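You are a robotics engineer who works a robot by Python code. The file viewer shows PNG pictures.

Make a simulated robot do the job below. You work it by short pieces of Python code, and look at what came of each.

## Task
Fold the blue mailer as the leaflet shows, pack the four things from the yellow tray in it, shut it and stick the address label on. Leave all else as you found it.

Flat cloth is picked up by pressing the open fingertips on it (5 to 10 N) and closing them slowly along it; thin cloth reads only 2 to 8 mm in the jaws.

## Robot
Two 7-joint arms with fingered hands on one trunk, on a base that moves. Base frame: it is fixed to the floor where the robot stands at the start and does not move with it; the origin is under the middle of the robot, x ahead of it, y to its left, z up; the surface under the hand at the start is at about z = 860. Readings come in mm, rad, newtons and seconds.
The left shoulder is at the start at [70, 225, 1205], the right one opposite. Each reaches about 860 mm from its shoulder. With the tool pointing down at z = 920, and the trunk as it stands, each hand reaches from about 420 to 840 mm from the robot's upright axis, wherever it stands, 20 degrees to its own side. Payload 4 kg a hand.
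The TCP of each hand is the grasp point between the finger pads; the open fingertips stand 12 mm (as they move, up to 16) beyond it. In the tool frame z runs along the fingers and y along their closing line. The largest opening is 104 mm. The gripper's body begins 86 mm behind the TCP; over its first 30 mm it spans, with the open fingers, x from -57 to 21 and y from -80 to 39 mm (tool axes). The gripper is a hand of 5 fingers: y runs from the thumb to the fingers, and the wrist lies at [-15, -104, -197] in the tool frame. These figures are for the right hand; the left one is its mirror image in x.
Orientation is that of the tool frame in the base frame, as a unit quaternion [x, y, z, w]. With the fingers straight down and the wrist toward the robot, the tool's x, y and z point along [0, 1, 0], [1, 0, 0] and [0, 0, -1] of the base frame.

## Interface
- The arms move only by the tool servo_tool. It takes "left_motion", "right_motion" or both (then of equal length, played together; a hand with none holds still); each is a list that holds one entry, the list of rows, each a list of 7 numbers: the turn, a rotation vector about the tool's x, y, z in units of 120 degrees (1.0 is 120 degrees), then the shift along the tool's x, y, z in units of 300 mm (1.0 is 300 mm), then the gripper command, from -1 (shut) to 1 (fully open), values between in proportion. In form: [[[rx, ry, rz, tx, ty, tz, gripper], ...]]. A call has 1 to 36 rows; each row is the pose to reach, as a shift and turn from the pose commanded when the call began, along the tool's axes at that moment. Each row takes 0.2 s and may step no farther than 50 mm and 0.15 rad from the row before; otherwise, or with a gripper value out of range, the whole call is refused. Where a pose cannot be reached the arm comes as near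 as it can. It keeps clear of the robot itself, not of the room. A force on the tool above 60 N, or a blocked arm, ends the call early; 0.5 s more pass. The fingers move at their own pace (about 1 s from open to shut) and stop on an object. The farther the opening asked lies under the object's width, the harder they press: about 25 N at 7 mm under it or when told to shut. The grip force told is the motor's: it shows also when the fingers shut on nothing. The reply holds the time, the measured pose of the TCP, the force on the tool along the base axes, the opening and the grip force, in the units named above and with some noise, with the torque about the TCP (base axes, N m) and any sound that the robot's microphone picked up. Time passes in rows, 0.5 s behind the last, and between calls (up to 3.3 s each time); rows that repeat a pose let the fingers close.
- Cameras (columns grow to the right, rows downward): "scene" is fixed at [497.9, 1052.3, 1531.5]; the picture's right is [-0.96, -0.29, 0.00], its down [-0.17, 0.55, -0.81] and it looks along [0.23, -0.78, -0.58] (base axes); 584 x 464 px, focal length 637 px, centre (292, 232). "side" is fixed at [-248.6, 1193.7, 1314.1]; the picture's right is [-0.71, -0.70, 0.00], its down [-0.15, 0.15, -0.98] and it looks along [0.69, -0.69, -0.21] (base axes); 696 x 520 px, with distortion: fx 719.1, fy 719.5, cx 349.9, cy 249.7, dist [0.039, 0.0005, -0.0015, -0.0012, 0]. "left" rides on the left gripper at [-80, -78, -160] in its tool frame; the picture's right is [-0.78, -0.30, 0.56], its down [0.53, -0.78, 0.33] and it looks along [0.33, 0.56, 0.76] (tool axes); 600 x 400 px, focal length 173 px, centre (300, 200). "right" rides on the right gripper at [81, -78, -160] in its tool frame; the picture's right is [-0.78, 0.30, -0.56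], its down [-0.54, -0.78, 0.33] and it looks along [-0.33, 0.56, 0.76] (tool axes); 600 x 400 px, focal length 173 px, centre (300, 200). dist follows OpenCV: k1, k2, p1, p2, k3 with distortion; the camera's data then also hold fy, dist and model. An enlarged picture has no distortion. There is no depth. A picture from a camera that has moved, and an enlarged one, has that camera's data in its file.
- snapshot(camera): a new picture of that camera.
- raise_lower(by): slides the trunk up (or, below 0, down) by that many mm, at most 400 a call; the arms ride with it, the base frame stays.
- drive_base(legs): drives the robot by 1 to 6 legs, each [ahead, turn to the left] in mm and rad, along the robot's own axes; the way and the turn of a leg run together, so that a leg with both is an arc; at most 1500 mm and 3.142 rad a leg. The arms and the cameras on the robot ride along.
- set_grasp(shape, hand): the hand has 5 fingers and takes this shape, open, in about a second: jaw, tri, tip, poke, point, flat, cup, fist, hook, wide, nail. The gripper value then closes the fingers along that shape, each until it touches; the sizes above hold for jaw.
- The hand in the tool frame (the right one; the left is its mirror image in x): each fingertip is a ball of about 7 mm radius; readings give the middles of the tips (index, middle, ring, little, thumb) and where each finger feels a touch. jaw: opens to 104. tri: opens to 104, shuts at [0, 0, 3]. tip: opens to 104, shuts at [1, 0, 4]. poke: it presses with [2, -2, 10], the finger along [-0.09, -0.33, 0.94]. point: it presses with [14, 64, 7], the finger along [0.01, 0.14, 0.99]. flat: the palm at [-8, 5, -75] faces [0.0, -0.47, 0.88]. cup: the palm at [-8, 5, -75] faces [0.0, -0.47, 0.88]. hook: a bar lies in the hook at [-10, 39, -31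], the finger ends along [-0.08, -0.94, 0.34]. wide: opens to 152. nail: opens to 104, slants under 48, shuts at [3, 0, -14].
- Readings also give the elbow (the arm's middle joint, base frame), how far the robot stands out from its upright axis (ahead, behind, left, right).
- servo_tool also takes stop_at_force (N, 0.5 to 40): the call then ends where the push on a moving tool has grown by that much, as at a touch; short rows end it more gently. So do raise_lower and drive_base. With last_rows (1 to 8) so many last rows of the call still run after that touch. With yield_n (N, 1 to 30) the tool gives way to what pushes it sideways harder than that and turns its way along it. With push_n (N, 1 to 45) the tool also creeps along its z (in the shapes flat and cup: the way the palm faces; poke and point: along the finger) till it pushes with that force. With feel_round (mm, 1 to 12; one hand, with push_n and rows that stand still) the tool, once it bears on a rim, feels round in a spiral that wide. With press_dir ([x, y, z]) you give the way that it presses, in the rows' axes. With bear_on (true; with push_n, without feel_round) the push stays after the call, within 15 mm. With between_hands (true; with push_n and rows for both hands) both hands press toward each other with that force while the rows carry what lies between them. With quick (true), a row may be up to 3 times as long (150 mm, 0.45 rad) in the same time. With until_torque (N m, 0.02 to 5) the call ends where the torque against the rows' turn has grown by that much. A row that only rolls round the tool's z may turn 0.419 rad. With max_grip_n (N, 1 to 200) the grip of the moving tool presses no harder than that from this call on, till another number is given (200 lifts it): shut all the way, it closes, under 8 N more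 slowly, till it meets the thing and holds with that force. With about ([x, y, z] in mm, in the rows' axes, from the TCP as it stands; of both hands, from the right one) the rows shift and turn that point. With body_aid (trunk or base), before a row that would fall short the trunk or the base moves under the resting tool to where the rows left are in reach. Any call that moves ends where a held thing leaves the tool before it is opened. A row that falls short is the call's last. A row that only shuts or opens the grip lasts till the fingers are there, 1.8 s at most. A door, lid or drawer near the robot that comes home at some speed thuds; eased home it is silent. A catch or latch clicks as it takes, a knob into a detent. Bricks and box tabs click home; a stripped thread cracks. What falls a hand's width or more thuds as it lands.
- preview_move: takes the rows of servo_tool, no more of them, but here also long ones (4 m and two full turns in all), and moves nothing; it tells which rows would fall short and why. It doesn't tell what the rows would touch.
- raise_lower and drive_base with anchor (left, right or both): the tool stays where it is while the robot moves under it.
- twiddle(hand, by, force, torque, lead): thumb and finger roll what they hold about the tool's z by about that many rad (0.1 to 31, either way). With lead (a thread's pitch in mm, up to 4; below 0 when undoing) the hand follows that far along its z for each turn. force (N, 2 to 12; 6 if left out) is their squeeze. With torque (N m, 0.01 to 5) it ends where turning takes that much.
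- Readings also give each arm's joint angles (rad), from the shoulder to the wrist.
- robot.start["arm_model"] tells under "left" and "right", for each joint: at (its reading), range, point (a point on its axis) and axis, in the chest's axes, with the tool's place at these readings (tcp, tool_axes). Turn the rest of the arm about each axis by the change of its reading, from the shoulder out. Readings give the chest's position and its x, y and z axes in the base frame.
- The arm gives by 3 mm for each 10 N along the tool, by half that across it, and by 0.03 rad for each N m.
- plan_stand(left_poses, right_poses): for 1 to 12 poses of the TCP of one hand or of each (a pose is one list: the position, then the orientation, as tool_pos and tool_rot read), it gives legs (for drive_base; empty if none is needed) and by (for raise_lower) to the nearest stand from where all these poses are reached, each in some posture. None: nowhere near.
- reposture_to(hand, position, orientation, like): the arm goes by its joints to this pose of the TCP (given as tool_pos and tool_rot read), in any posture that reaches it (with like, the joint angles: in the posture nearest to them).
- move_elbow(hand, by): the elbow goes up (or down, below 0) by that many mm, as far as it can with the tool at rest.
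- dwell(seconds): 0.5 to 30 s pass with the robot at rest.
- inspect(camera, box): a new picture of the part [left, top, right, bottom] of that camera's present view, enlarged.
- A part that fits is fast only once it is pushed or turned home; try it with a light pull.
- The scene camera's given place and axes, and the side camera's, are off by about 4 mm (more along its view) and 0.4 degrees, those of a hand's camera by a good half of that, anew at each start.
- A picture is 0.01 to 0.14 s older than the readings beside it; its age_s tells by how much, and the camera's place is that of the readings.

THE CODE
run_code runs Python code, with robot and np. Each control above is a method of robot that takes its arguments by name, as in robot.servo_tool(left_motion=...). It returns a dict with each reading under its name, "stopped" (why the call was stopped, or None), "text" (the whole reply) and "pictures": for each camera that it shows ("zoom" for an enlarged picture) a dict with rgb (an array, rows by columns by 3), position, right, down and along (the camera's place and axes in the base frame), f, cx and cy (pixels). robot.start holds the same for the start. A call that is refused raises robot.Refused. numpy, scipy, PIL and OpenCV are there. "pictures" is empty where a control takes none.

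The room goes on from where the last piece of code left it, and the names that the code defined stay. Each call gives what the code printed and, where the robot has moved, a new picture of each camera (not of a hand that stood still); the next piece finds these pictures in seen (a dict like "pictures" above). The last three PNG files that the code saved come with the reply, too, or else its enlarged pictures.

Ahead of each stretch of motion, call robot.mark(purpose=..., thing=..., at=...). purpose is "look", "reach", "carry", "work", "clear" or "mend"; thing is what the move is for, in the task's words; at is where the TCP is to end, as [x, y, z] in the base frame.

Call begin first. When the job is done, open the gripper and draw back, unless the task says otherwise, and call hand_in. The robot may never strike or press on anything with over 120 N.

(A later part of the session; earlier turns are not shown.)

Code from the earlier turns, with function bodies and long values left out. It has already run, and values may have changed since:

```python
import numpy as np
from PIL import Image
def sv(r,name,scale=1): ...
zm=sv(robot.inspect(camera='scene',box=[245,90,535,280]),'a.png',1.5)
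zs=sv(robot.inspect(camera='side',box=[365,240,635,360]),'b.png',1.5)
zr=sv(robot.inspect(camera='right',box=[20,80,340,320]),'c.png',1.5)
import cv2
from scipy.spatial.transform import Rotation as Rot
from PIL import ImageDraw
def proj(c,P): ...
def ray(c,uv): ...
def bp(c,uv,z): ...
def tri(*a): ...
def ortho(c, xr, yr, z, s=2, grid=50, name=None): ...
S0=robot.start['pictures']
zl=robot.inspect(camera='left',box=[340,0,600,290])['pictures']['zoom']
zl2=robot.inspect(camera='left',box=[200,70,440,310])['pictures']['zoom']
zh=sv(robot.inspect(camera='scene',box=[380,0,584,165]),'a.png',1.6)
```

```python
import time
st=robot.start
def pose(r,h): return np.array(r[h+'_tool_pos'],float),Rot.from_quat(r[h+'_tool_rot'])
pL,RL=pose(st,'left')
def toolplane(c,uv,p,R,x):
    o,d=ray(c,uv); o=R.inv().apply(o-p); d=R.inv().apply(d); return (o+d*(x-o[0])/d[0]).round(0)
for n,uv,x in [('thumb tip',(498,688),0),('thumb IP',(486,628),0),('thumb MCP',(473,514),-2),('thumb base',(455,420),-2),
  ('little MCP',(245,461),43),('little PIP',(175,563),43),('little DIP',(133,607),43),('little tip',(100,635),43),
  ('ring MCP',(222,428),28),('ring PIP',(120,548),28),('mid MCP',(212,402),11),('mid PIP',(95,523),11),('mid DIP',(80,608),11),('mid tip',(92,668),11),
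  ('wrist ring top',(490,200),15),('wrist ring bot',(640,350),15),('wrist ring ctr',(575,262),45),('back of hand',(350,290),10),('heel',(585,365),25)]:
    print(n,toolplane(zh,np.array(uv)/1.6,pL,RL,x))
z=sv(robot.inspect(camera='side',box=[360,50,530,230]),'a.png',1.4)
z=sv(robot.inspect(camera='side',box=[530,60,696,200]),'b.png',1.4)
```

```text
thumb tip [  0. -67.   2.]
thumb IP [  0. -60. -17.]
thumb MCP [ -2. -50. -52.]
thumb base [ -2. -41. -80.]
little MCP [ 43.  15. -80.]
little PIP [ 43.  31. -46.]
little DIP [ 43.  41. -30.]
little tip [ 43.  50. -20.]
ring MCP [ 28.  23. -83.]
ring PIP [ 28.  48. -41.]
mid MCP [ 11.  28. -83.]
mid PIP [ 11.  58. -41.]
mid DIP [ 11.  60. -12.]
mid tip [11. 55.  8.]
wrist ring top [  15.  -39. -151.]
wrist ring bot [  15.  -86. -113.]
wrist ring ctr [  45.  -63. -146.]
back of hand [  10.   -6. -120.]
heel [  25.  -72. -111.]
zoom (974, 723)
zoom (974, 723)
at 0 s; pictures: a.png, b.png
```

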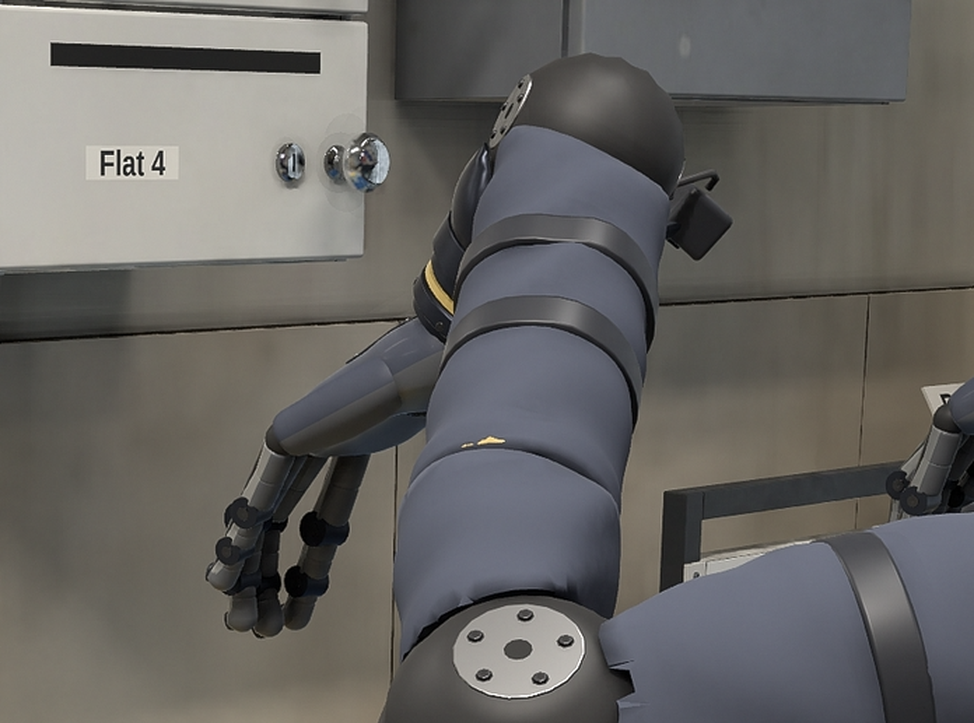

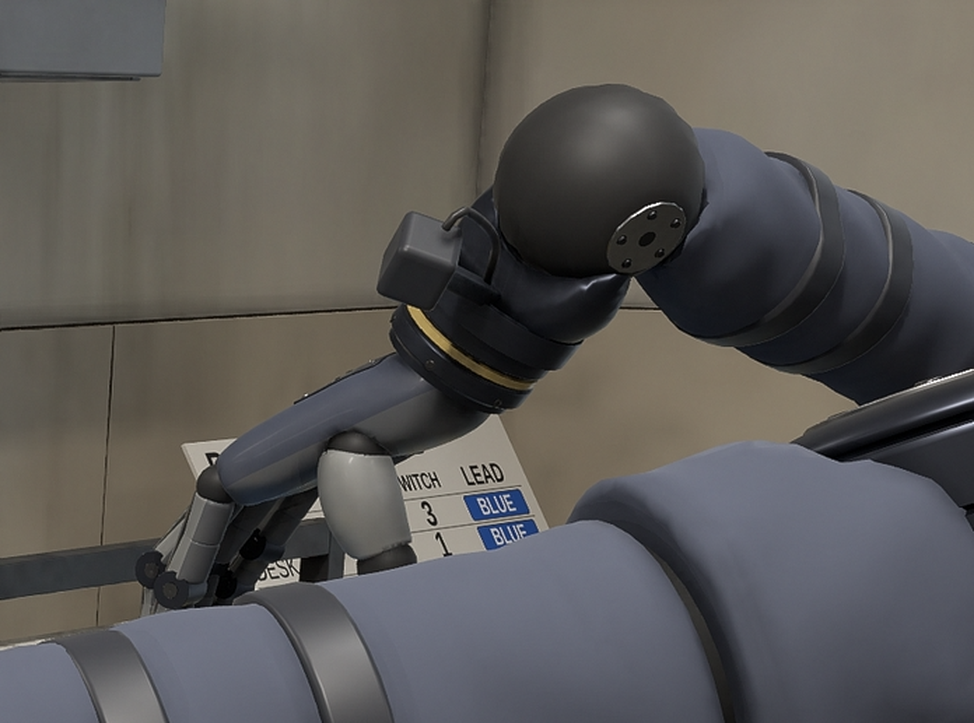

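```python
from scipy.interpolate import CubicSpline, PchipInterpolator
from scipy.spatial.transform import RotationSpline, Slerp
from scipy.optimize import least_squares
np.set_printoptions(precision=2,suppress=True,linewidth=170)
A=lambda *a: np.array(a,float)
d2r=np.deg2rad
RD=Rot.from_matrix(np.array([[0,1,0],[1,0,0],[0,0,-1]],float).T)
def rz(d): return Rot.from_euler('z',d,degrees=True)
def ry(d): return Rot.from_euler('y',d,degrees=True)
def rx(d): return Rot.from_euler('x',d,degrees=True)
def ori(yaw=0,pitch=0,roll=0):
    # pitch>0: fingers swing forward from straight down; roll: about the forward axis; yaw about z
    return rz(yaw)*rx(roll)*ry(-pitch)*RD
def frame(z,y):
    z=A(*z); z/=np.linalg.norm(z); y=A(*y); y=y-z*(y@z); y/=np.linalg.norm(y)
    return Rot.from_matrix(np.stack([np.cross(y,z),y,z],1))
G=lambda w: float(np.clip(2*w/104-1,-1,1))
last=robot.start
cmd={'left':[A(531.7,233.2,1115.6),RD,104.],'right':[A(472.2,-189.3,1100.3),RD,104.]}
LOG=[]
def path(keys,n=None,vl=35.,va=0.11,ease=True):
    """keys: list of (p,R,w); smooth path through them; returns rows (without the start)"""
    P=np.array([k[0] for k in keys],float); Rs=Rot.concatenate([k[1] for k in keys]); W=np.array([k[2] for k in keys],float)
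    seg=[max(np.linalg.norm(P[i+1]-P[i])/vl,(Rs[i].inv()*Rs[i+1]).magnitude()/va,abs(W[i+1]-W[i])/25.,1e-3) for i in range(len(keys)-1)]
    t=np.r_[0,np.cumsum(seg)]
    if n is None: n=int(np.ceil(t[-1]*(1.2 if ease else 1)))+(1 if ease else 0)
    u=np.arange(1,n+1)/n
    if ease:
        a=0.18; v=1/(1-a)
        u=np.where(u<a,v*u*u/(2*a),np.where(u>1-a,1-v*(1-u)**2/(2*a),v*(u-a/2)))
    s=np.clip(u*t[-1],0,t[-1])
    p=PchipInterpolator(t,P)(s); w=PchipInterpolator(t,W)(s)
    q=Rs.as_quat()
    for i in range(1,len(q)):
        if q[i]@q[i-1]<0: q[i]*=-1
    if len(keys)==2: R=Slerp(t,Rs)(s)
    else: R=Rot.from_quat(PchipInterpolator(t,q)(s))
    return [(p[i],R[i],float(w[i])) for i in range(n)]
def torows(h,rows,c=None):
    p0,R0,_=c or cmd[h]; out=[]
    for p,R,w in rows:
        out.append([float(x) for x in np.r_[(R0.inv()*R).as_rotvec()/d2r(120),R0.inv().apply(np.array(p)-p0)/300,G(w)]])
    return [out]
def pad(L,R):
    if L and R:
        n=max(len(L),len(R)); L=L+[L[-1]]*(n-len(L)); R=R+[R[-1]]*(n-len(R))
    return L,R
def show(r,hands=('left','right')):
    print('t',r['time_s'],'stopped:',r['stopped'])
    for h in hands:
        p,R=pose(r,h)
        print(' ',h,'p',p,'dp',p-cmd[h][0],'dR',(R*cmd[h][1].inv()).as_rotvec(degrees=True).round(1),'F',r[h+'_force'],'T',r[h+'_torque'],'w',r[h+'_gripper_width'],'gf',r[h+'_grasp_force'],'q',np.array(r[h+'_joint angles']))
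    known=('time_s','left_tool','right_tool','left_force:','right_force:','left_torque:','right_torque:','left_gripper_w','right_gripper_w','left_grasp_f','right_grasp_f','left_shape','right_shape','left_fingertips','right_fingertips','left_joint','right_joint','left_elbow','right_elbow','trunk travel','robot x','stands out','chest')
    for l in r['text'].split('\n'):
        if not l.startswith(known): print('   |',l)
def go(L=None,R=None,quiet=False,**kw):
    global last
    L,R=pad(L,R); n=len(L or R); r=None
    nch=int(np.ceil(n/36)); sz=int(np.ceil(n/nch))
    for i in range(0,n,sz):
        a={}
        if L: a['left_motion']=torows('left',L[i:i+sz])
        if R: a['right_motion']=torows('right',R[i:i+sz])
        r=robot.servo_tool(**a,**kw); last=r; LOG.append(r)
        for h,X in (('left',L),('right',R)):
            if X:
                e=X[i:i+sz][-1]
                if r['stopped'] or 'push_n' in kw or 'yield_n' in kw:
                    p,Rm=pose(r,h); F=np.array(r[h+'_force']); z=Rm.apply([0,0,1])
                    cmd[h]=[p-0.15*F-0.15*z*(F@z),Rot.from_rotvec(-0.03*np.array(r[h+'_torque']))*Rm,e[2]]
                else: cmd[h]=[np.array(e[0],float),e[1],e[2]]
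        if r['stopped']: break
    if not quiet: show(r)
    return r
def pv(L=None,R=None):
    L,R=pad(L,R); n=len(L or R); idx=np.unique(np.linspace(0,n-1,min(n,36)).round().astype(int)); a={}
    if L: a['left_motion']=torows('left',[L[i] for i in idx])
    if R: a['right_motion']=torows('right',[R[i] for i in idx])
    r=robot.preview_move(**a); print(n,'rows:',r['text']); return r
def chk(h,rows):
    p,R,_=cmd[h]; m=[0,0]
    for q,S,w in rows:
        m=[max(m[0],np.linalg.norm(q-p)),max(m[1],(R.inv()*S).magnitude())]; p,R=q,S
    print(h,len(rows),'max step',np.round(m,3))
AM=robot.start['arm_model']
def fk(h,q,chest=None):
    m=AM[h]; R=np.eye(3); t=np.zeros(3); pts=[]
    for i in range(7):
        a=np.array(m['axis'][i]); c=np.array(m['point'][i]); pts.append(R@c+t)
        Ri=Rot.from_rotvec(a/np.linalg.norm(a)*(q[i]-m['at'][i])).as_matrix()
        t=t+R@(c-Ri@c); R=R@Ri
    p=R@np.array(m['tcp'])+t; Rt=R@np.array(m['tool_axes']).T
    c0=np.array(last['chest position']) if chest is None else chest; C=np.array(last['chest axes']).T
    return c0+C@p,Rot.from_matrix(C@Rt),[c0+C@x for x in pts]
def ik(h,p,R,q0,chest=None):
    rg=np.array(AM[h]['range']); mid=rg.mean(1); hw=(rg[:,1]-rg[:,0])/2
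    def f(q):
        a,B,_=fk(h,q,chest); return np.r_[(a-p),300*(B*R.inv()).as_rotvec(),1.0*(q-q0),1.0*((q-mid)/hw)**5]
    s=least_squares(f,np.clip(q0,rg[:,0]+.011,rg[:,1]-.011),bounds=(rg[:,0]+.01,rg[:,1]-.01))
    return s.x,np.linalg.norm(s.fun[:3]),np.linalg.norm(s.fun[3:6])/300
def iks(h,rows,every=4,q=None,chest=None):
    q=np.array(last[h+'_joint angles']) if q is None else q
    for i,(p,R,w) in enumerate(rows):
        q,e,ea=ik(h,p,R,q,chest)
        if i%every==0 or i==len(rows)-1 or e>2:
            pts=fk(h,q,chest)[2]; print(i,q,'err %.1f %.3f'%(e,ea),'elbow',pts[3].round(),'wrist',pts[5].round())
    return q
for h in ('left','right'):
    a,B,_=fk(h,last[h+'_joint angles']); print(a,B.as_quat())
def ftip(h,w):  # middle-finger tip and thumb tip in the tool frame (jaw)
    s=1 if h=='right' else -1
    return A(-11*s,7+w/2,4),A(0,-8-w/2,2.5)
def at(pt,R,off,w): return (A(*pt)-R.apply(off),R,w)
ZT=860.
RLh=ori(-70,-6)
Lk=[tuple(cmd['left']),at((535,-80,ZT+45),RLh,ftip('left',104)[0],104)]
Lr=path(Lk); chk('left',Lr); iks('left',Lr)
Rk=[tuple(cmd['right']),at((365,-170,ZT+30),ori(10,50),ftip('right',60)[1],60),at((372,-170,ZT-25),ori(10,60),ftip('right',60)[1],60)]
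Rr=path(Rk); chk('right',Rr); iks('right',Rr)
pv(Lr,Rr);
```

```text
[ 531.37  233.47 1115.39] [ 0.71  0.71 -0.    0.  ]
[ 471.24 -190.07 1100.15] [ 0.71  0.71 -0.   -0.  ]
left 15 max step [26.92  0.1 ]
0 [ 1.28  0.89 -0.84  2.02  1.06 -1.72  0.87] err 0.0 0.000 elbow [ 283.  472. 1153.] wrist [ 427.  246. 1310.]
4 [ 1.36  0.86 -1.14  2.03  1.13 -1.43  0.74] err 0.0 0.000 elbow [ 296.  463. 1165.] wrist [ 436.  202. 1257.]
8 [ 1.31  0.69 -1.28  1.93  1.16 -1.24  0.46] err 0.0 0.000 elbow [ 329.  420. 1142.] wrist [ 457.  142. 1195.]
12 [ 1.25  0.46 -1.38  1.72  1.25 -1.11  0.08] err 0.0 0.000 elbow [ 360.  353. 1112.] wrist [ 485.   70. 1134.]
14 [ 1.24  0.41 -1.39  1.66  1.28 -1.1  -0.01] err 0.0 0.000 elbow [ 365.  338. 1107.] wrist [ 490.   54. 1122.]
right 13 max step [27.08  0.1 ]
0 [ 1.61  0.99 -1.28  2.28  1.16 -1.59  1.23] err 0.0 0.000 elbow [ 265. -490. 1218.] wrist [ 360. -204. 1293.]
3 [ 1.27  1.03 -1.14  2.5   0.76 -1.57  1.29] err 24.9 0.050 elbow [ 249. -498. 1157.] wrist [ 307. -200. 1226.]
4 [ 0.81  0.9  -0.79  2.5   0.5  -1.61  1.08] err 48.3 0.080 elbow [ 236. -474. 1065.] wrist [ 307. -199. 1191.]
5 [ 0.49  0.87 -0.72  2.5   0.19 -1.41  1.01] err 67.5 0.061 elbow [ 188. -469. 1016.] wrist [ 297. -203. 1133.]
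6 [ 0.27  1.   -0.9   2.5  -0.35 -1.15  1.29] err 66.4 0.041 elbow [ 133. -493. 1023.] wrist [ 254. -209. 1053.]
7 [ 0.11  1.04 -0.98  2.5  -0.75 -1.09  1.48] err 43.1 0.059 elbow [ 100. -501. 1026.] wrist [ 213. -212. 1013.]
8 [ 0.01  1.07 -1.02  2.5  -0.97 -1.09  1.58] err 15.9 0.028 elbow [  82. -505. 1031.] wrist [ 187. -215.  996.]
12 [-0.07  0.96 -1.13  2.14 -1.59 -1.11  2.03] err 0.0 0.000 elbow [  63. -485. 1000.] wrist [ 172. -221.  877.]
15 rows: right hand would fall short: row 4, 5, 6, 7, 8, 9, 10, 11, 12, 13, 14, 15 (row 4: joint 4 at its end (1 is at the shoulder); short by 21.0 mm and 0.105 rad; another posture of the arm reaches the last pose; with body_aid the robot looks for a place from which the rows are in reach)
left fingertips at the last pose, as now bent (base frame): [[519.0, -85.0, 907.0], [535.0, -80.0, 905.0], [552.0, -76.0, 909.0], [565.0, -70.0, 929.0], [485.0, 26.0, 920.0]]
right fingertips at the last pose, as now bent (base frame): [[418.0, -157.0, 919.0], [423.0, -173.0, 919.0], [422.0, -190.0, 921.0], [408.0, -208.0, 929.0], [361.0, -173.0, 818.0]]
at 0 s; pictures: scene, side
```

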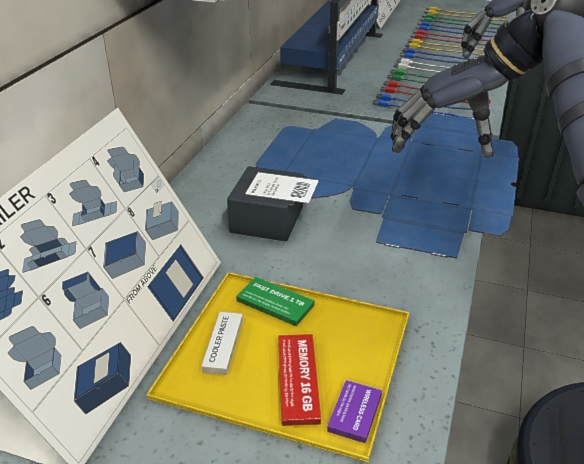

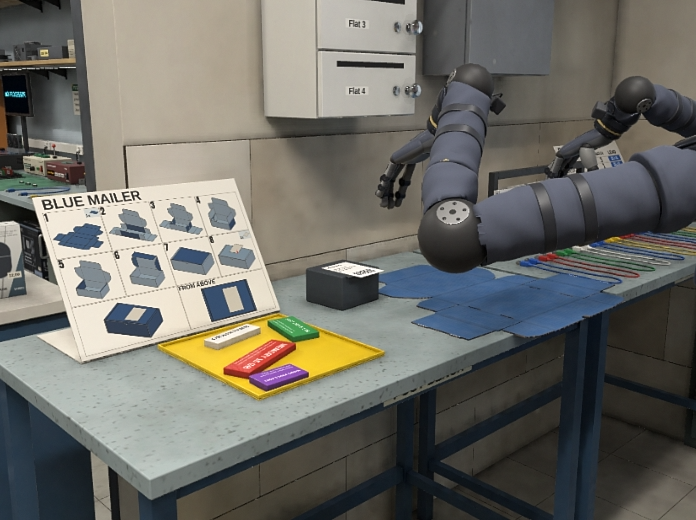

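```python
def wd(h,rows,dz=0):
    s=1 if h=='right' else -1
    sh=np.array(last['chest position'])+np.array(last['chest axes']).T@A(69.8,-225*s,0)+A(0,0,dz)
    d=[np.linalg.norm(p+R.apply([-15*s,-104,-197])-sh) for p,R,w in rows]; print(h,'wrist dist',np.round(d).astype(int))
up=A(0,0,100)
th=lambda w: ftip('right',w)[1]
Rk=[(cmd['right'][0]+up,RD,104),(A(480,-180,975),ori(10,4),90),at((385,-172,893),ori(20,32),th(70),70),at((362,-168,852),ori(20,55),th(60),60),at((400,-165,ZT-27),ori(15,60),th(60),60)]
Rr=path(Rk); wd('right',Rr,100)
ch=np.array(last['chest position'])+up
q=iks('right',Rr,chest=ch)
for p,R,w in Rr: print((p+R.apply(th(w))).round(),(p+R.apply(ftip('right',w)[0])).round())
def arcF(t,r=60,off=10,xh=464,y=-165):
    t=d2r(t); return A(xh-r*np.cos(t)-off*np.sin(t),y,ZT+3+r*np.sin(t)-off*np.cos(t))
Fk=[Rr[-1]]+[at(arcF(t),ori(yw,pt),th(60),60) for t,yw,pt in [(0,15,60),(20,14,54),(45,10,38),(70,4,18),(90,0,5),(110,-1.7,0)]]
Fr=path(Fk,vl=12); wd('right',Fr,100); q=iks('right',Fr,q=q,chest=ch)
```

```text
right wrist dist [312 309 306 304 306 311 317 324 330 327 318 312 315 325 341 362 385 408 430 445 450]
0 [ 1.61  0.98 -1.29  2.25  1.17 -1.59  1.21] err 0.0 0.000 elbow [ 267. -489. 1317.] wrist [ 368. -205. 1392.]
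4 [ 1.43  1.03 -1.53  2.27  0.84 -1.32  1.26] err 0.0 0.000 elbow [ 255. -497. 1279.] wrist [ 373. -210. 1271.]
8 [ 1.16  1.01 -1.62  2.19  0.46 -1.09  1.28] err 0.0 0.000 elbow [ 245. -494. 1228.] wrist [ 366. -215. 1162.]
12 [ 0.7   1.09 -1.61  2.24 -0.52 -0.91  1.65] err 0.0 0.000 elbow [ 178. -508. 1174.] wrist [ 264. -234. 1057.]
16 [ 0.35  1.02 -1.63  1.98 -1.5  -1.09  2.23] err 0.0 0.000 elbow [ 134. -496. 1127.] wrist [ 185. -254.  938.]
20 [ 0.28  0.84 -1.53  1.71 -1.62 -1.24  2.33] err 0.0 0.000 elbow [ 135. -457. 1079.] wrist [ 205. -233.  875.]
[ 413. -189. 1192.] [ 532. -200. 1190.]
[ 414. -190. 1175.] [ 533. -200. 1173.]
[ 416. -190. 1146.] [ 534. -198. 1145.]
[ 419. -191. 1109.] [ 535. -196. 1109.]
[ 421. -191. 1072.] [ 536. -194. 1072.]
[ 423. -191. 1039.] [ 536. -191. 1040.]
[ 425. -191. 1010.] [ 535. -188. 1013.]
[ 427. -190.  985.] [ 534. -185.  990.]
[ 428. -189.  966.] [ 533. -181.  972.]
[ 425. -187.  949.] [ 525. -176.  961.]
[ 416. -182.  933.] [ 511. -170.  953.]
[ 405. -178.  918.] [ 492. -164.  947.]
[ 393. -174.  905.] [ 473. -159.  942.]
[ 385. -172.  892.] [ 456. -157.  936.]
[ 377. -171.  881.] [ 441. -158.  931.]
[ 368. -170.  872.] [ 425. -160.  926.]
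[ 363. -169.  862.] [ 413. -162.  920.]
[ 362. -168.  852.] [ 407. -163.  912.]
[ 378. -167.  842.] [ 421. -164.  905.]
[ 395. -165.  835.] [ 435. -165.  899.]
[ 400. -165.  833.] [ 440. -166.  897.]
right wrist dist [448 443 435 420 394 372 351 336 328 324 326 335 349 365 378 385 388]
0 [ 0.27  0.84 -1.52  1.72 -1.62 -1.23  2.33] err 0.0 0.000 elbow [ 133. -458. 1079.] wrist [ 205. -233.  877.]
4 [ 0.27  0.93 -1.44  1.94 -1.44 -1.11  2.14] err 0.0 0.000 elbow [ 128. -478. 1101.] wrist [ 213. -228.  937.]
8 [ 0.45  0.96 -1.35  2.2  -0.61 -1.09  1.61] err 0.0 0.000 elbow [ 162. -484. 1122.] wrist [ 264. -202. 1042.]
12 [ 0.72  0.86 -1.26  2.12  0.18 -1.27  1.3 ] err 0.0 0.000 elbow [ 225. -462. 1135.] wrist [ 357. -181. 1111.]
16 [ 0.81  0.79 -1.24  1.97  0.41 -1.29  1.22] err 0.0 0.000 elbow [ 252. -446. 1140.] wrist [ 408. -178. 1123.]
at 0 s; pictures: none, as the robot has not moved
```

```python
robot.mark(purpose='reach',thing='blue mailer (base and front wall)',at=[535,-80,900])
r=robot.raise_lower(by=100); last=r; LOG.append(r)
for h in ('left','right'): cmd[h][0]=cmd[h][0]+up
show(r); print(r['chest position'])
Rk=[tuple(cmd['right']),(A(482,-180,975),ori(10,4),90),at((385,-172,893),ori(20,32),th(70),70),at((362,-168,848),ori(20,55),th(60),60)]
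Rr=path(Rk)
Lk=[tuple(cmd['left']),at((535,-80,ZT+32),RLh,ftip('left',104)[0],104)]
Lr=path(Lk,n=len(Rr)); chk('left',Lr); chk('right',Rr)
p=pv(Lr,Rr)
```

```text
t 1.7 stopped: None
  left p [ 531.4  233.9 1215.8] dp [-0.3  0.7  0.2] dR [0.1 0.1 0. ] F [0.0, 0.5, -0.2] T [0.0, -0.01, 0.0] w 103.7 gf 0.0 q [ 1.17  0.82 -0.69  2.02  0.98 -1.82  0.82]
  right p [ 471.7 -190.  1199.7] dp [-0.5 -0.7 -0.6] dR [ 0.2  0.2 -0.1] F [0.0, -0.1, -0.5] T [0.0, -0.01, 0.01] w 103.6 gf 0.1 q [ 1.55  0.97 -1.21  2.25  1.17 -1.64  1.2 ]
[0.4, 0.7, 1305.3]
left 19 max step [26.29  0.08]
right 19 max step [39.38  0.13]
19 rows: every row is in reach
left fingertips at the last pose, as now bent (base frame): [[519.0, -85.0, 894.0], [535.0, -80.0, 892.0], [552.0, -76.0, 896.0], [565.0, -70.0, 916.0], [485.0, 26.0, 907.0]]
right fingertips at the last pose, as now bent (base frame): [[412.0, -144.0, 927.0], [419.0, -160.0, 927.0], [422.0, -177.0, 930.0], [411.0, -197.0, 939.0], [350.0, -173.0, 832.0]]
at 2 s; pictures: scene, right, left, side
```

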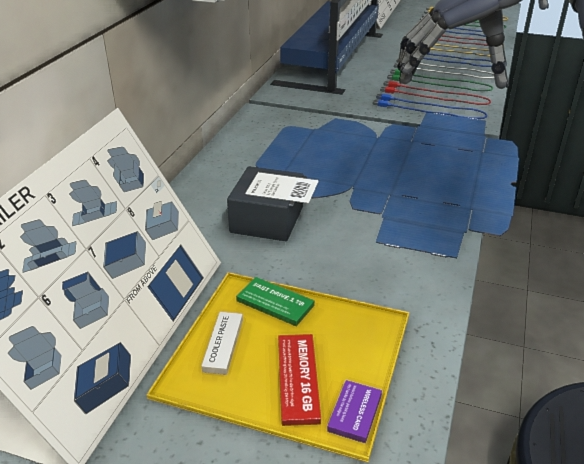

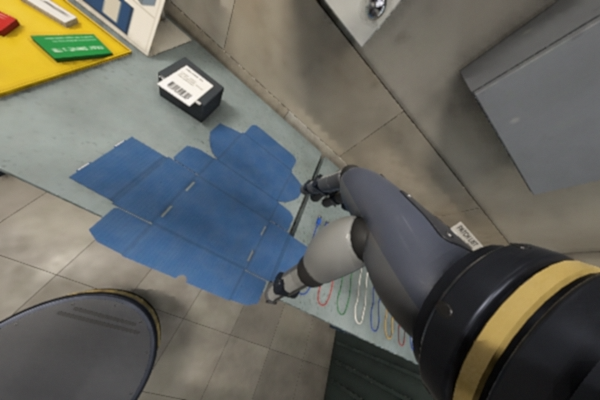

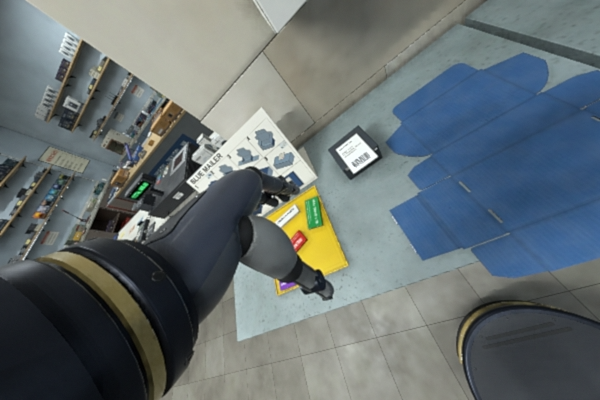

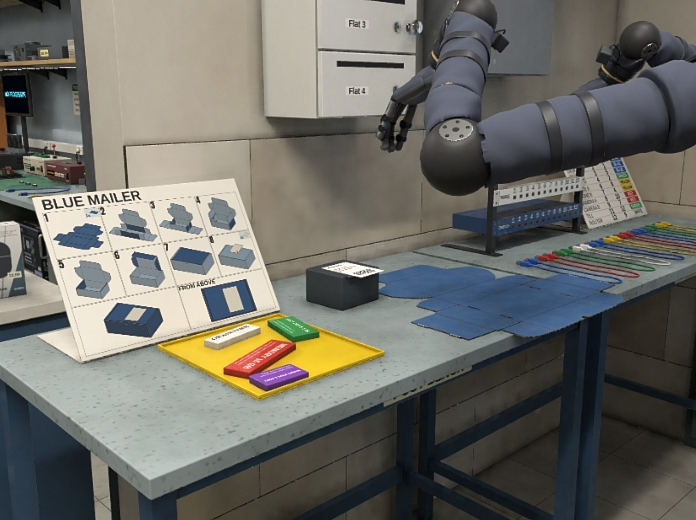

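```python
def Z(cam,box,name=None,scale=1):
    r=robot.inspect(camera=cam,box=[int(b) for b in box]); c=r['pictures']['zoom']; c['cam']=cam
    if cam in('left','right'): c['tp'],c['tR']=pose(last,cam)
    if name:
        im=Image.fromarray(c['rgb'])
        if scale!=1: im=im.resize((int(im.width*scale),int(im.height*scale)),Image.LANCZOS)
        im.save(name)
    return c
CAL=[]
for c,n in ((zr,'right'),(zl,'left')):
    c['cam']=n; c['tp'],c['tR']=pose(robot.start,n); CAL.append(c)
CAL.append(Z('scene',[250,95,530,275])); CAL.append(Z('side',[370,250,630,350]))
CAL.append(Z('right',[60,110,330,310])); CAL.append(Z('left',[375,45,600,285]))
r=go(Lr,Rr)
```

```text
t 6.0 stopped: None
  left p [504.9 -28.8 903.3] dp [0.16 0.22 1.15] dR [-0.1 -0.   0.1] F [-0.3, 0.0, -0.8] T [-0.01, 0.0, -0.02] w 103.7 gf 0.0 q [ 0.84  0.32 -1.15  1.51  0.99 -1.12 -0.23]
  right p [ 379.6 -161.3  880.9] dp [-0.96 -0.05  0.34] dR [-0.1  0.1 -0. ] F [-0.5, -0.9, -0.8] T [0.05, -0.02, 0.01] w 62.7 gf 0.0 q [ 0.29  0.96 -1.6   1.88 -1.61 -1.18  2.29]
   | left joints allow a turn about the tool's z of: [1.571, -2.094]
   | right joints allow a turn about the tool's z of: [3.491, -4.363]
at 6 s; pictures: scene, right, left, side, 024_zoom.png, 025_zoom.png, 026_zoom.png
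```

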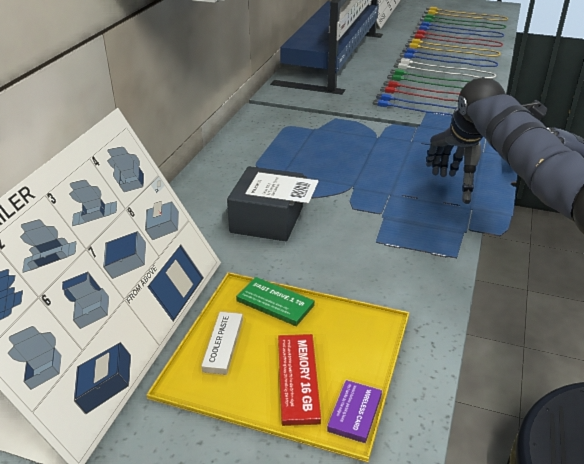

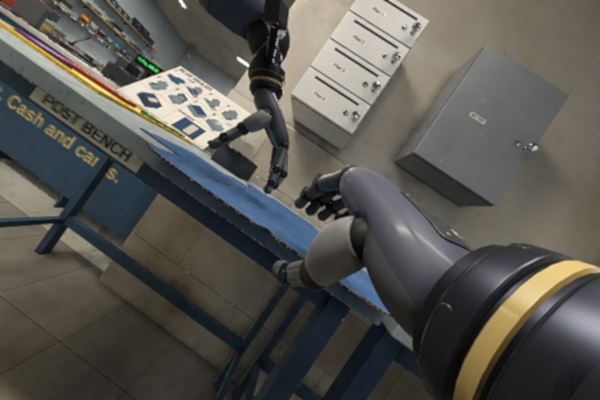

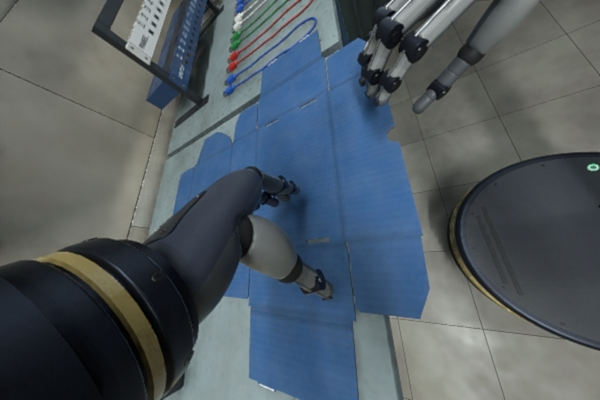

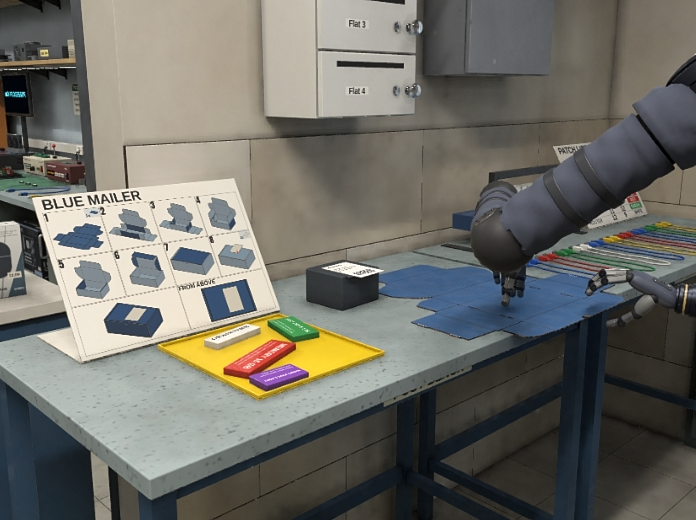

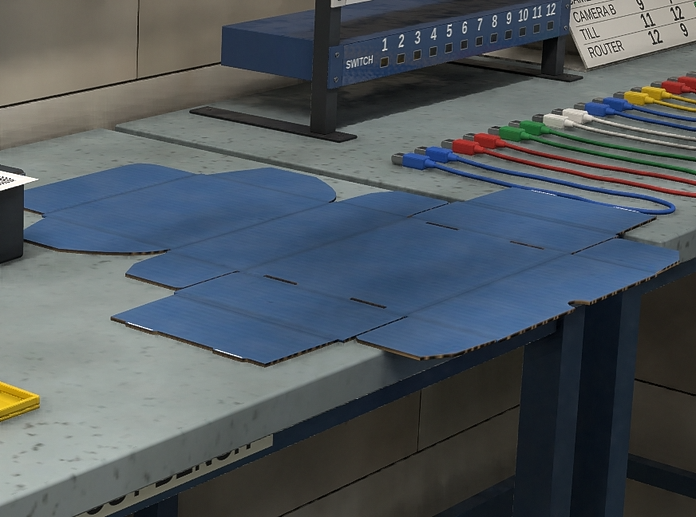

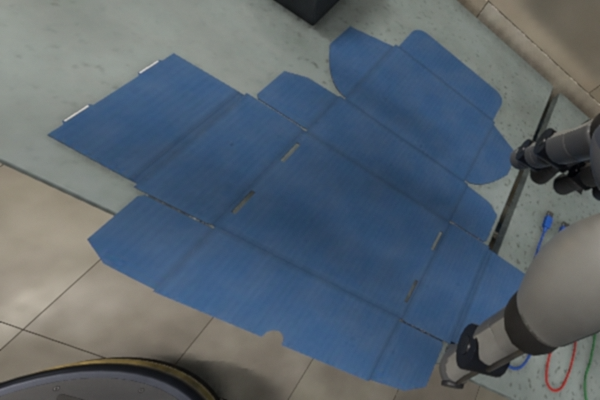

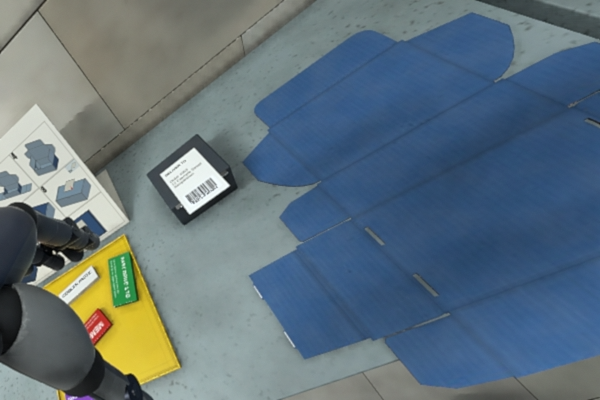

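```python
CAL.append(Z('left',[190,10,490,390]))
def line(h,d,n,R=None,w=None):
    p,R0,w0=cmd[h]; return path([(p,R0,w0),(p+A(*d),R or R0,w0 if w is None else w)],n=n,ease=False)
def tips(r,h):
    p,R=pose(r,h); return p+R.apply(np.array(r[h+'_fingertips']))
robot.mark(purpose='work',thing='blue mailer (hold the base down)',at=[505,-29,878])
r=go(L=line('left',(0,0,-32),8),stop_at_force=12)
print(tips(r,'left')); print(r['left_fingertips'])
ortho(CAL[-1],(350,720),(-450,200),863,2,name='a.png')
```

```text
t 8.4 stopped: stopped in row 8 (left hand): the force on the tool changed by as much as was asked; the commanded pose now lies on the row's line, as far along as the tool got
  left p [505.9 -30.6 879. ] dp [-0.06  0.1   1.15] dR [-0.2 -0.1 -0. ] F [-0.5, 1.0, 3.9] T [-0.14, -0.07, -0.02] w 103.9 gf 0.0 q [ 0.82  0.31 -1.18  1.46  0.99 -1.04 -0.26]
  right p [ 379.5 -161.3  880.9] dp [-1.06 -0.05  0.34] dR [-0.1  0.1 -0. ] F [0.9, -0.3, -0.4] T [0.04, 0.01, 0.0] w 62.8 gf 0.0 q [ 0.29  0.96 -1.6   1.87 -1.61 -1.18  2.29]
   | left_touch: [-, [8.9, 61.8, 11.5], -, -, -]
   | left joints allow a turn about the tool's z of: [1.396, -1.92]
   | stopped in row 8 (left hand): the force on the tool changed by as much as was asked; the commanded pose now lies on the row's line, as far along as the tool got
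[[520.28 -85.97 871.12]
 [536.53 -82.07 869.17]
 [552.76 -77.25 873.51]
 [566.56 -71.36 892.66]
 [485.87  24.8  882.52]]
[[-5.6, 57.4, 3.0], [11.0, 59.5, 4.8], [27.9, 60.2, 0.4], [42.9, 57.8, -18.6], [0.3, -59.0, 1.5]]
at 8 s; pictures: scene, left, side, a.png
```

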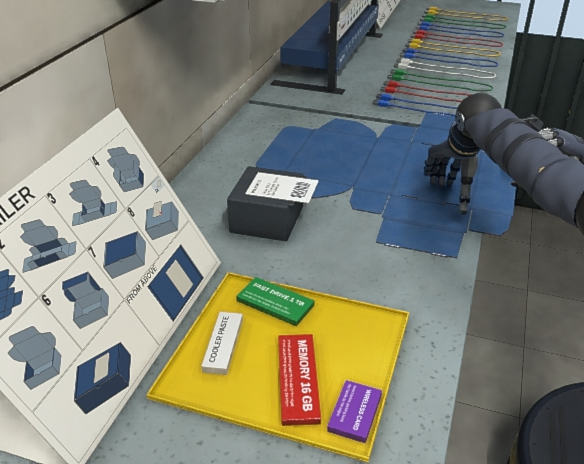

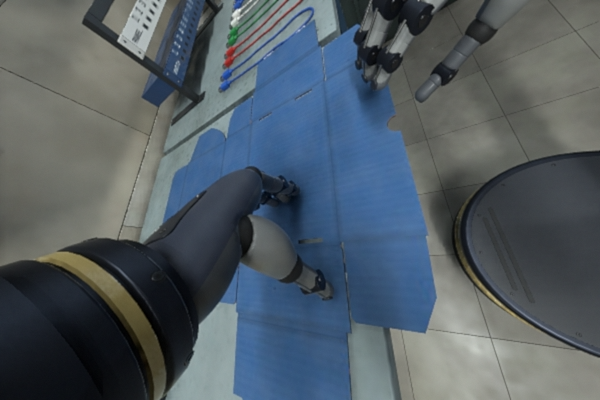

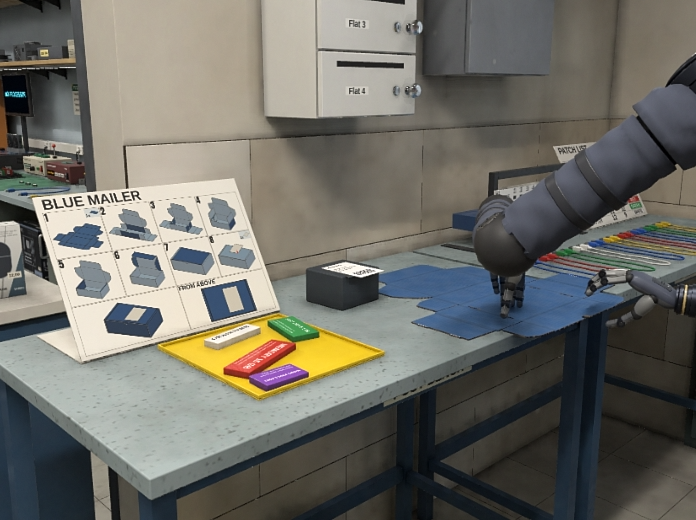

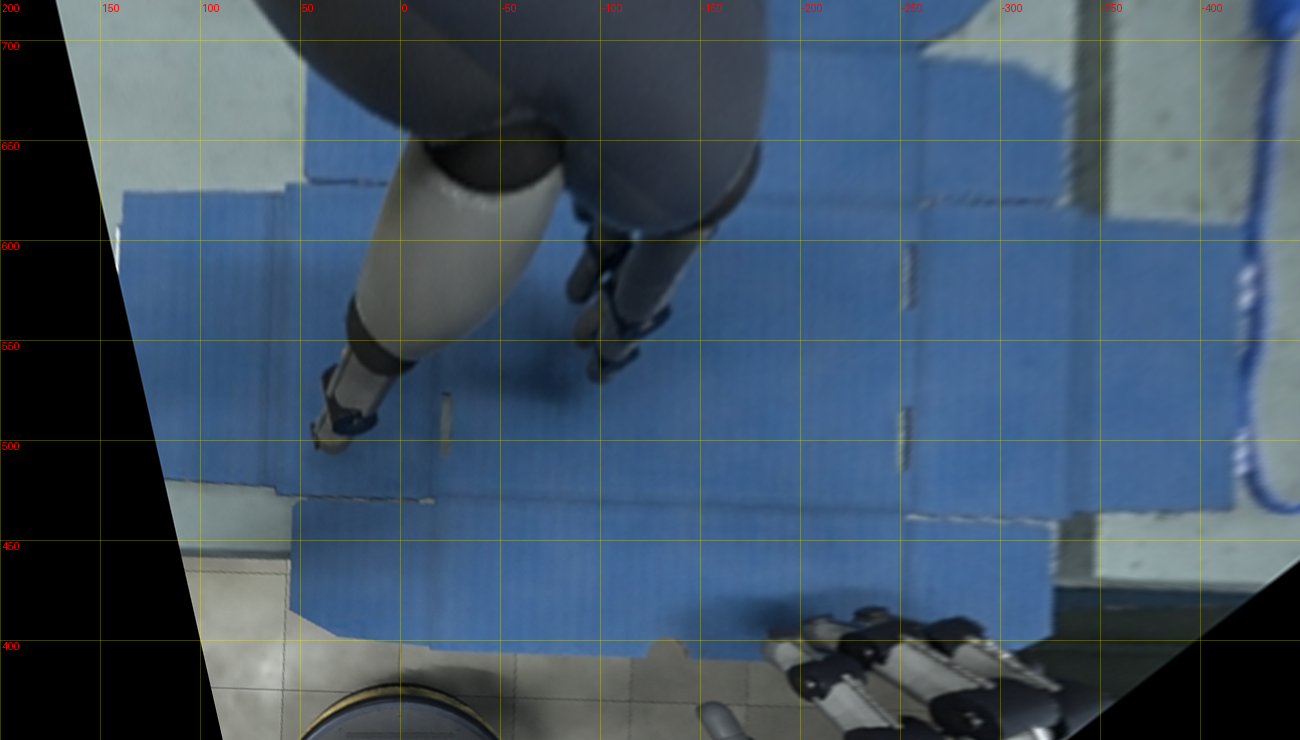

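```python
ZC=862.5; ZT=859.5
XR=(370,950); YR=(-450,180); SC=3
def feat(c):
    im=np.array(ortho(c,XR,YR,ZC,SC,grid=0)).astype(np.float32)
    b=(im[...,2]-im[...,0])/(im.sum(-1)+30)
    m=np.clip((b-0.05)/0.08,0,1)
    return cv2.GaussianBlur(m,(0,0),2.0),im
OR=[feat(c) for c in CAL]
ref=4
# rough feature places in the reference (right camera, raised)
F0={'Lin_b':(628,149),'Lin_f':(483,153),'Lear_b':(692,55),'Lear_b2':(703,29),'Lear_f':(414,63),'Lear_f2':(401,38),'notch':(395,-130),'Ldust':(832,38),'Ltuck':(858,-36),'Rtuck':(853,-252),
    'Lnotch':(707,-18),'Rnotch':(700,-262),'tuckL':(920,-45),'tuckR':(915,-243),'sLb':(591,-19),'sLf':(508,-16),'sRb':(583,-253),'sRf':(501,-250),'Rdust':(817,-322),'Lslit_b':(632,58),'Lslit_f':(473,65),'Rear_b':(682,-330),'Rear_f':(398,-315),'Rin_b':(610,-415),'Rin_f':(465,-410)}
toP=lambda x,y:((YR[1]-y)*SC,(XR[1]-x)*SC)
toW=lambda u,v:(XR[1]-v/SC,YR[1]-u/SC)
obs=[]
for name,(x,y) in F0.items():
    rf=ref if not name.startswith('Rin') and name!='Rear_f' else 6
    u,v=map(int,toP(x,y)); h=20*SC
    T=OR[rf][0][max(v-h,0):v+h,max(u-h,0):u+h]; 
    if T.shape!=(2*h,2*h): continue
    s=''
    for i,c in enumerate(CAL):
        m=28*SC; I=cv2.copyMakeBorder(OR[i][0],200,200,200,200,cv2.BORDER_REPLICATE)[200+v-h-m:200+v+h+m,200+u-h-m:200+u+h+m]
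        R_=cv2.matchTemplate(I,T,cv2.TM_CCOEFF_NORMED); _,mx,_,(a,b)=cv2.minMaxLoc(R_)
        X=toW(u+a-m,v+b-m); uv=proj(c,[X[0],X[1],ZC])[0]; H,W=c['rgb'].shape[:2]
        ok=mx>(0.75 if name[0]=='s' else 0.93) and 8<uv[0]<W-8 and 8<uv[1]<H-8
        s+=' (%5.1f %5.1f %.2f%s)'%(X[0]-x,X[1]-y,mx,'' if ok else '!')
        if ok: obs.append((name,i,uv))
    print('%-8s'%name,s)
```

```text
Lin_b     ( 22.3  18.0 1.00) ( 21.7  -2.3 1.00) ( 13.7 -17.3 1.00) ( 26.0  -6.3 1.00) ( 23.7 -19.0 1.00) ( 21.7   6.0 1.00) ( 21.3   4.0 1.00!)
Lin_f     (-16.0  22.7 1.00) ( 25.0  13.0 1.00) ( -8.7  -8.7 1.00) (  7.7  -2.0 1.00) (-19.3  21.0 1.00!) ( -1.0 -10.3 1.00) ( 19.3  -2.0 1.00!)
Lear_b    ( 20.0  22.0 1.00) ( 20.7   7.3 1.00) ( 24.0 -17.7 1.00) (-10.3  -4.3 1.00) ( 13.7  22.7 1.00) ( -6.3  14.7 1.00) ( -9.7  27.7 1.00)
Lear_b2   ( 24.0  17.3 1.00) ( 27.0  15.0 1.00) ( 25.0  15.3 1.00) ( 22.0  18.7 1.00) ( 22.7  22.0 1.00) ( 19.0  15.7 1.00) (-23.7 -19.3 0.77!)
Lear_f    ( -2.3   0.3 1.00) (  0.0  -9.0 1.00) ( 15.0  13.7 1.00) ( 13.3 -26.3 0.86!) (-19.3  21.0 1.00) (-16.0  13.3 1.00!) (-26.0   5.3 1.00)
Lear_f2   (-27.7  -6.0 1.00) (-20.7  14.0 1.00!) ( -9.3 -10.0 1.00) (-13.0  28.0 0.88!) (  0.0   0.0 1.00) (-17.3  19.0 1.00!) (-14.7  27.3 1.00)
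notch     (-27.7  28.0 1.00) ( 28.0  28.0 0.00!) (-11.3 -11.3 0.99) ( 19.0 -28.0 0.54!) (-27.0 -17.3 1.00) ( 26.3 -17.0 1.00!) (-27.7  15.3 1.00)
Ldust     ( 26.0   9.7 1.00) ( -6.3  -9.7 1.00) (  9.7   2.3 1.00) ( 23.3  13.7 1.00!) ( 27.7   3.7 1.00) ( 27.7 -20.0 1.00) ( 26.7  19.3 0.36!)
Ltuck     ( 28.0  22.0 1.00) ( 16.3  18.0 1.00) ( -9.7  20.0 1.00) ( 14.0 -28.0 0.96) ( 26.0  22.3 1.00) ( 19.3  16.3 1.00) (-12.3  11.7 0.82!)
Rtuck     ( 15.0 -28.0 1.00) ( -5.7  -7.0 1.00) (-12.3 -11.3 1.00) ( 18.3 -28.0 0.83!) ( 24.3 -23.3 1.00) ( -5.0  -6.7 1.00) ( -3.7  -6.7 0.99)
Lnotch    ( -0.7   0.3 0.99) ( -4.0  -5.7 0.97) (-10.7  -7.0 0.98) ( 13.3 -28.0 0.94) (  0.0   0.0 1.00) ( -3.3  -5.3 0.98) (-28.0 -27.0 0.50!)
Rnotch    ( -0.7   0.7 0.93!) ( -3.7  -6.7 0.99) (-11.0 -11.3 0.99) ( 13.3 -28.0 0.88!) (  0.0   0.0 1.00) ( -3.0  -6.7 0.99) ( -2.7  -8.3 0.97)
tuckL     ( 24.0  25.3 1.00) ( 27.7   0.0 1.00) ( 20.0  -9.7 1.00!) ( 24.3   1.0 1.00!) ( 17.0  28.0 1.00) ( 20.0  15.0 1.00) ( -1.3 -12.0 0.40!)
tuckR     (  0.7  -1.0 1.00) ( -6.7  -7.0 1.00) ( 21.0  22.3 1.00) ( 19.7 -28.0 0.84!) ( 21.7 -27.7 1.00) ( 26.3 -22.7 1.00) ( -3.7  -6.7 0.99)
sLb       ( -1.3   0.0 1.00) ( -2.7  -8.7 0.97) ( -8.3  -8.7 0.71!) ( 11.3 -28.0 0.79) (  0.0   0.0 1.00) ( -2.0  -8.3 0.98) ( 14.3  -7.0 1.00)
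sLf       ( -1.3   0.0 0.99) ( -1.0  -8.3 0.98) ( -4.7  -9.0 0.68!) ( 12.0 -28.0 0.95) (  0.0   0.0 1.00) ( -0.3  -8.3 0.98) ( -2.0  -6.0 0.97)
sRb       ( -1.0  -1.3 1.00) ( 27.0 -14.0 1.00!) ( 22.0 -18.7 0.25!) ( 28.0  28.0 0.00!) (  0.0   0.0 1.00) (-19.3 -24.7 1.00!) ( -6.7  -3.3 0.58!)
sRf       ( -1.0  -1.7 0.98) ( 28.0  28.0 0.00!) ( -6.3 -12.0 0.37!) ( -0.7 -28.0 0.30!) (  0.0   0.0 1.00) ( 19.3  11.3 1.00!) ( -2.7  -3.3 0.80)
Rdust     ( -0.3  -5.0 0.71!) ( 23.3 -19.3 1.00!) ( 19.0 -15.7 1.00) ( 19.7 -28.0 0.46!) (  0.0   0.0 1.00) ( -7.3 -15.0 0.89!) ( -4.7 -16.3 0.87!)
Lslit_b   ( -1.0   0.3 1.00) ( 21.3  16.0 1.00) ( 26.7  11.7 1.00) ( 13.0 -27.7 0.98) (  0.0   0.0 1.00) ( 25.3  12.3 1.00) ( 21.3  16.7 1.00)
Lslit_f   (-22.3  25.3 1.00) ( -1.0  -9.0 1.00) ( -9.0  -7.3 0.99) ( -5.3  26.7 1.00) (-19.7  26.0 1.00) (-21.0  18.3 1.00) ( -2.3  -6.3 1.00)
Rear_b    ( 12.3 -25.3 1.00) (  6.0   8.0 1.00!) (-12.7 -14.3 0.98) ( 18.7 -28.0 0.84!) ( 27.7  -8.3 1.00) ( -0.3  -3.0 0.95) ( -3.0  -9.0 0.97)
Rear_f    (-18.7 -28.0 1.00!) ( 28.0  28.0 0.00!) (-14.3   7.0 0.92!) ( 12.3 -21.3 0.87!) (-20.3 -20.0 1.00!) ( 28.0  28.0 0.00!) (  0.0   0.0 1.00)
Rin_b     ( -5.7  20.7 0.78!) ( 28.0  28.0 0.00!) ( 16.0  17.7 1.00) ( 15.3 -28.0 0.78!) ( 26.7  27.3 1.00) ( 28.0  28.0 0.00!) (  0.0   0.0 1.00)
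Rin_f     (-28.0  19.0 1.00) ( 28.0  28.0 0.00!) ( -8.3  -6.0 0.99) (-11.3 -12.7 1.00) ( 27.7  -4.3 1.00) ( 28.0  28.0 0.00!) (  0.0   0.0 1.00)
at 8 s; pictures: none, as the robot has not moved
```

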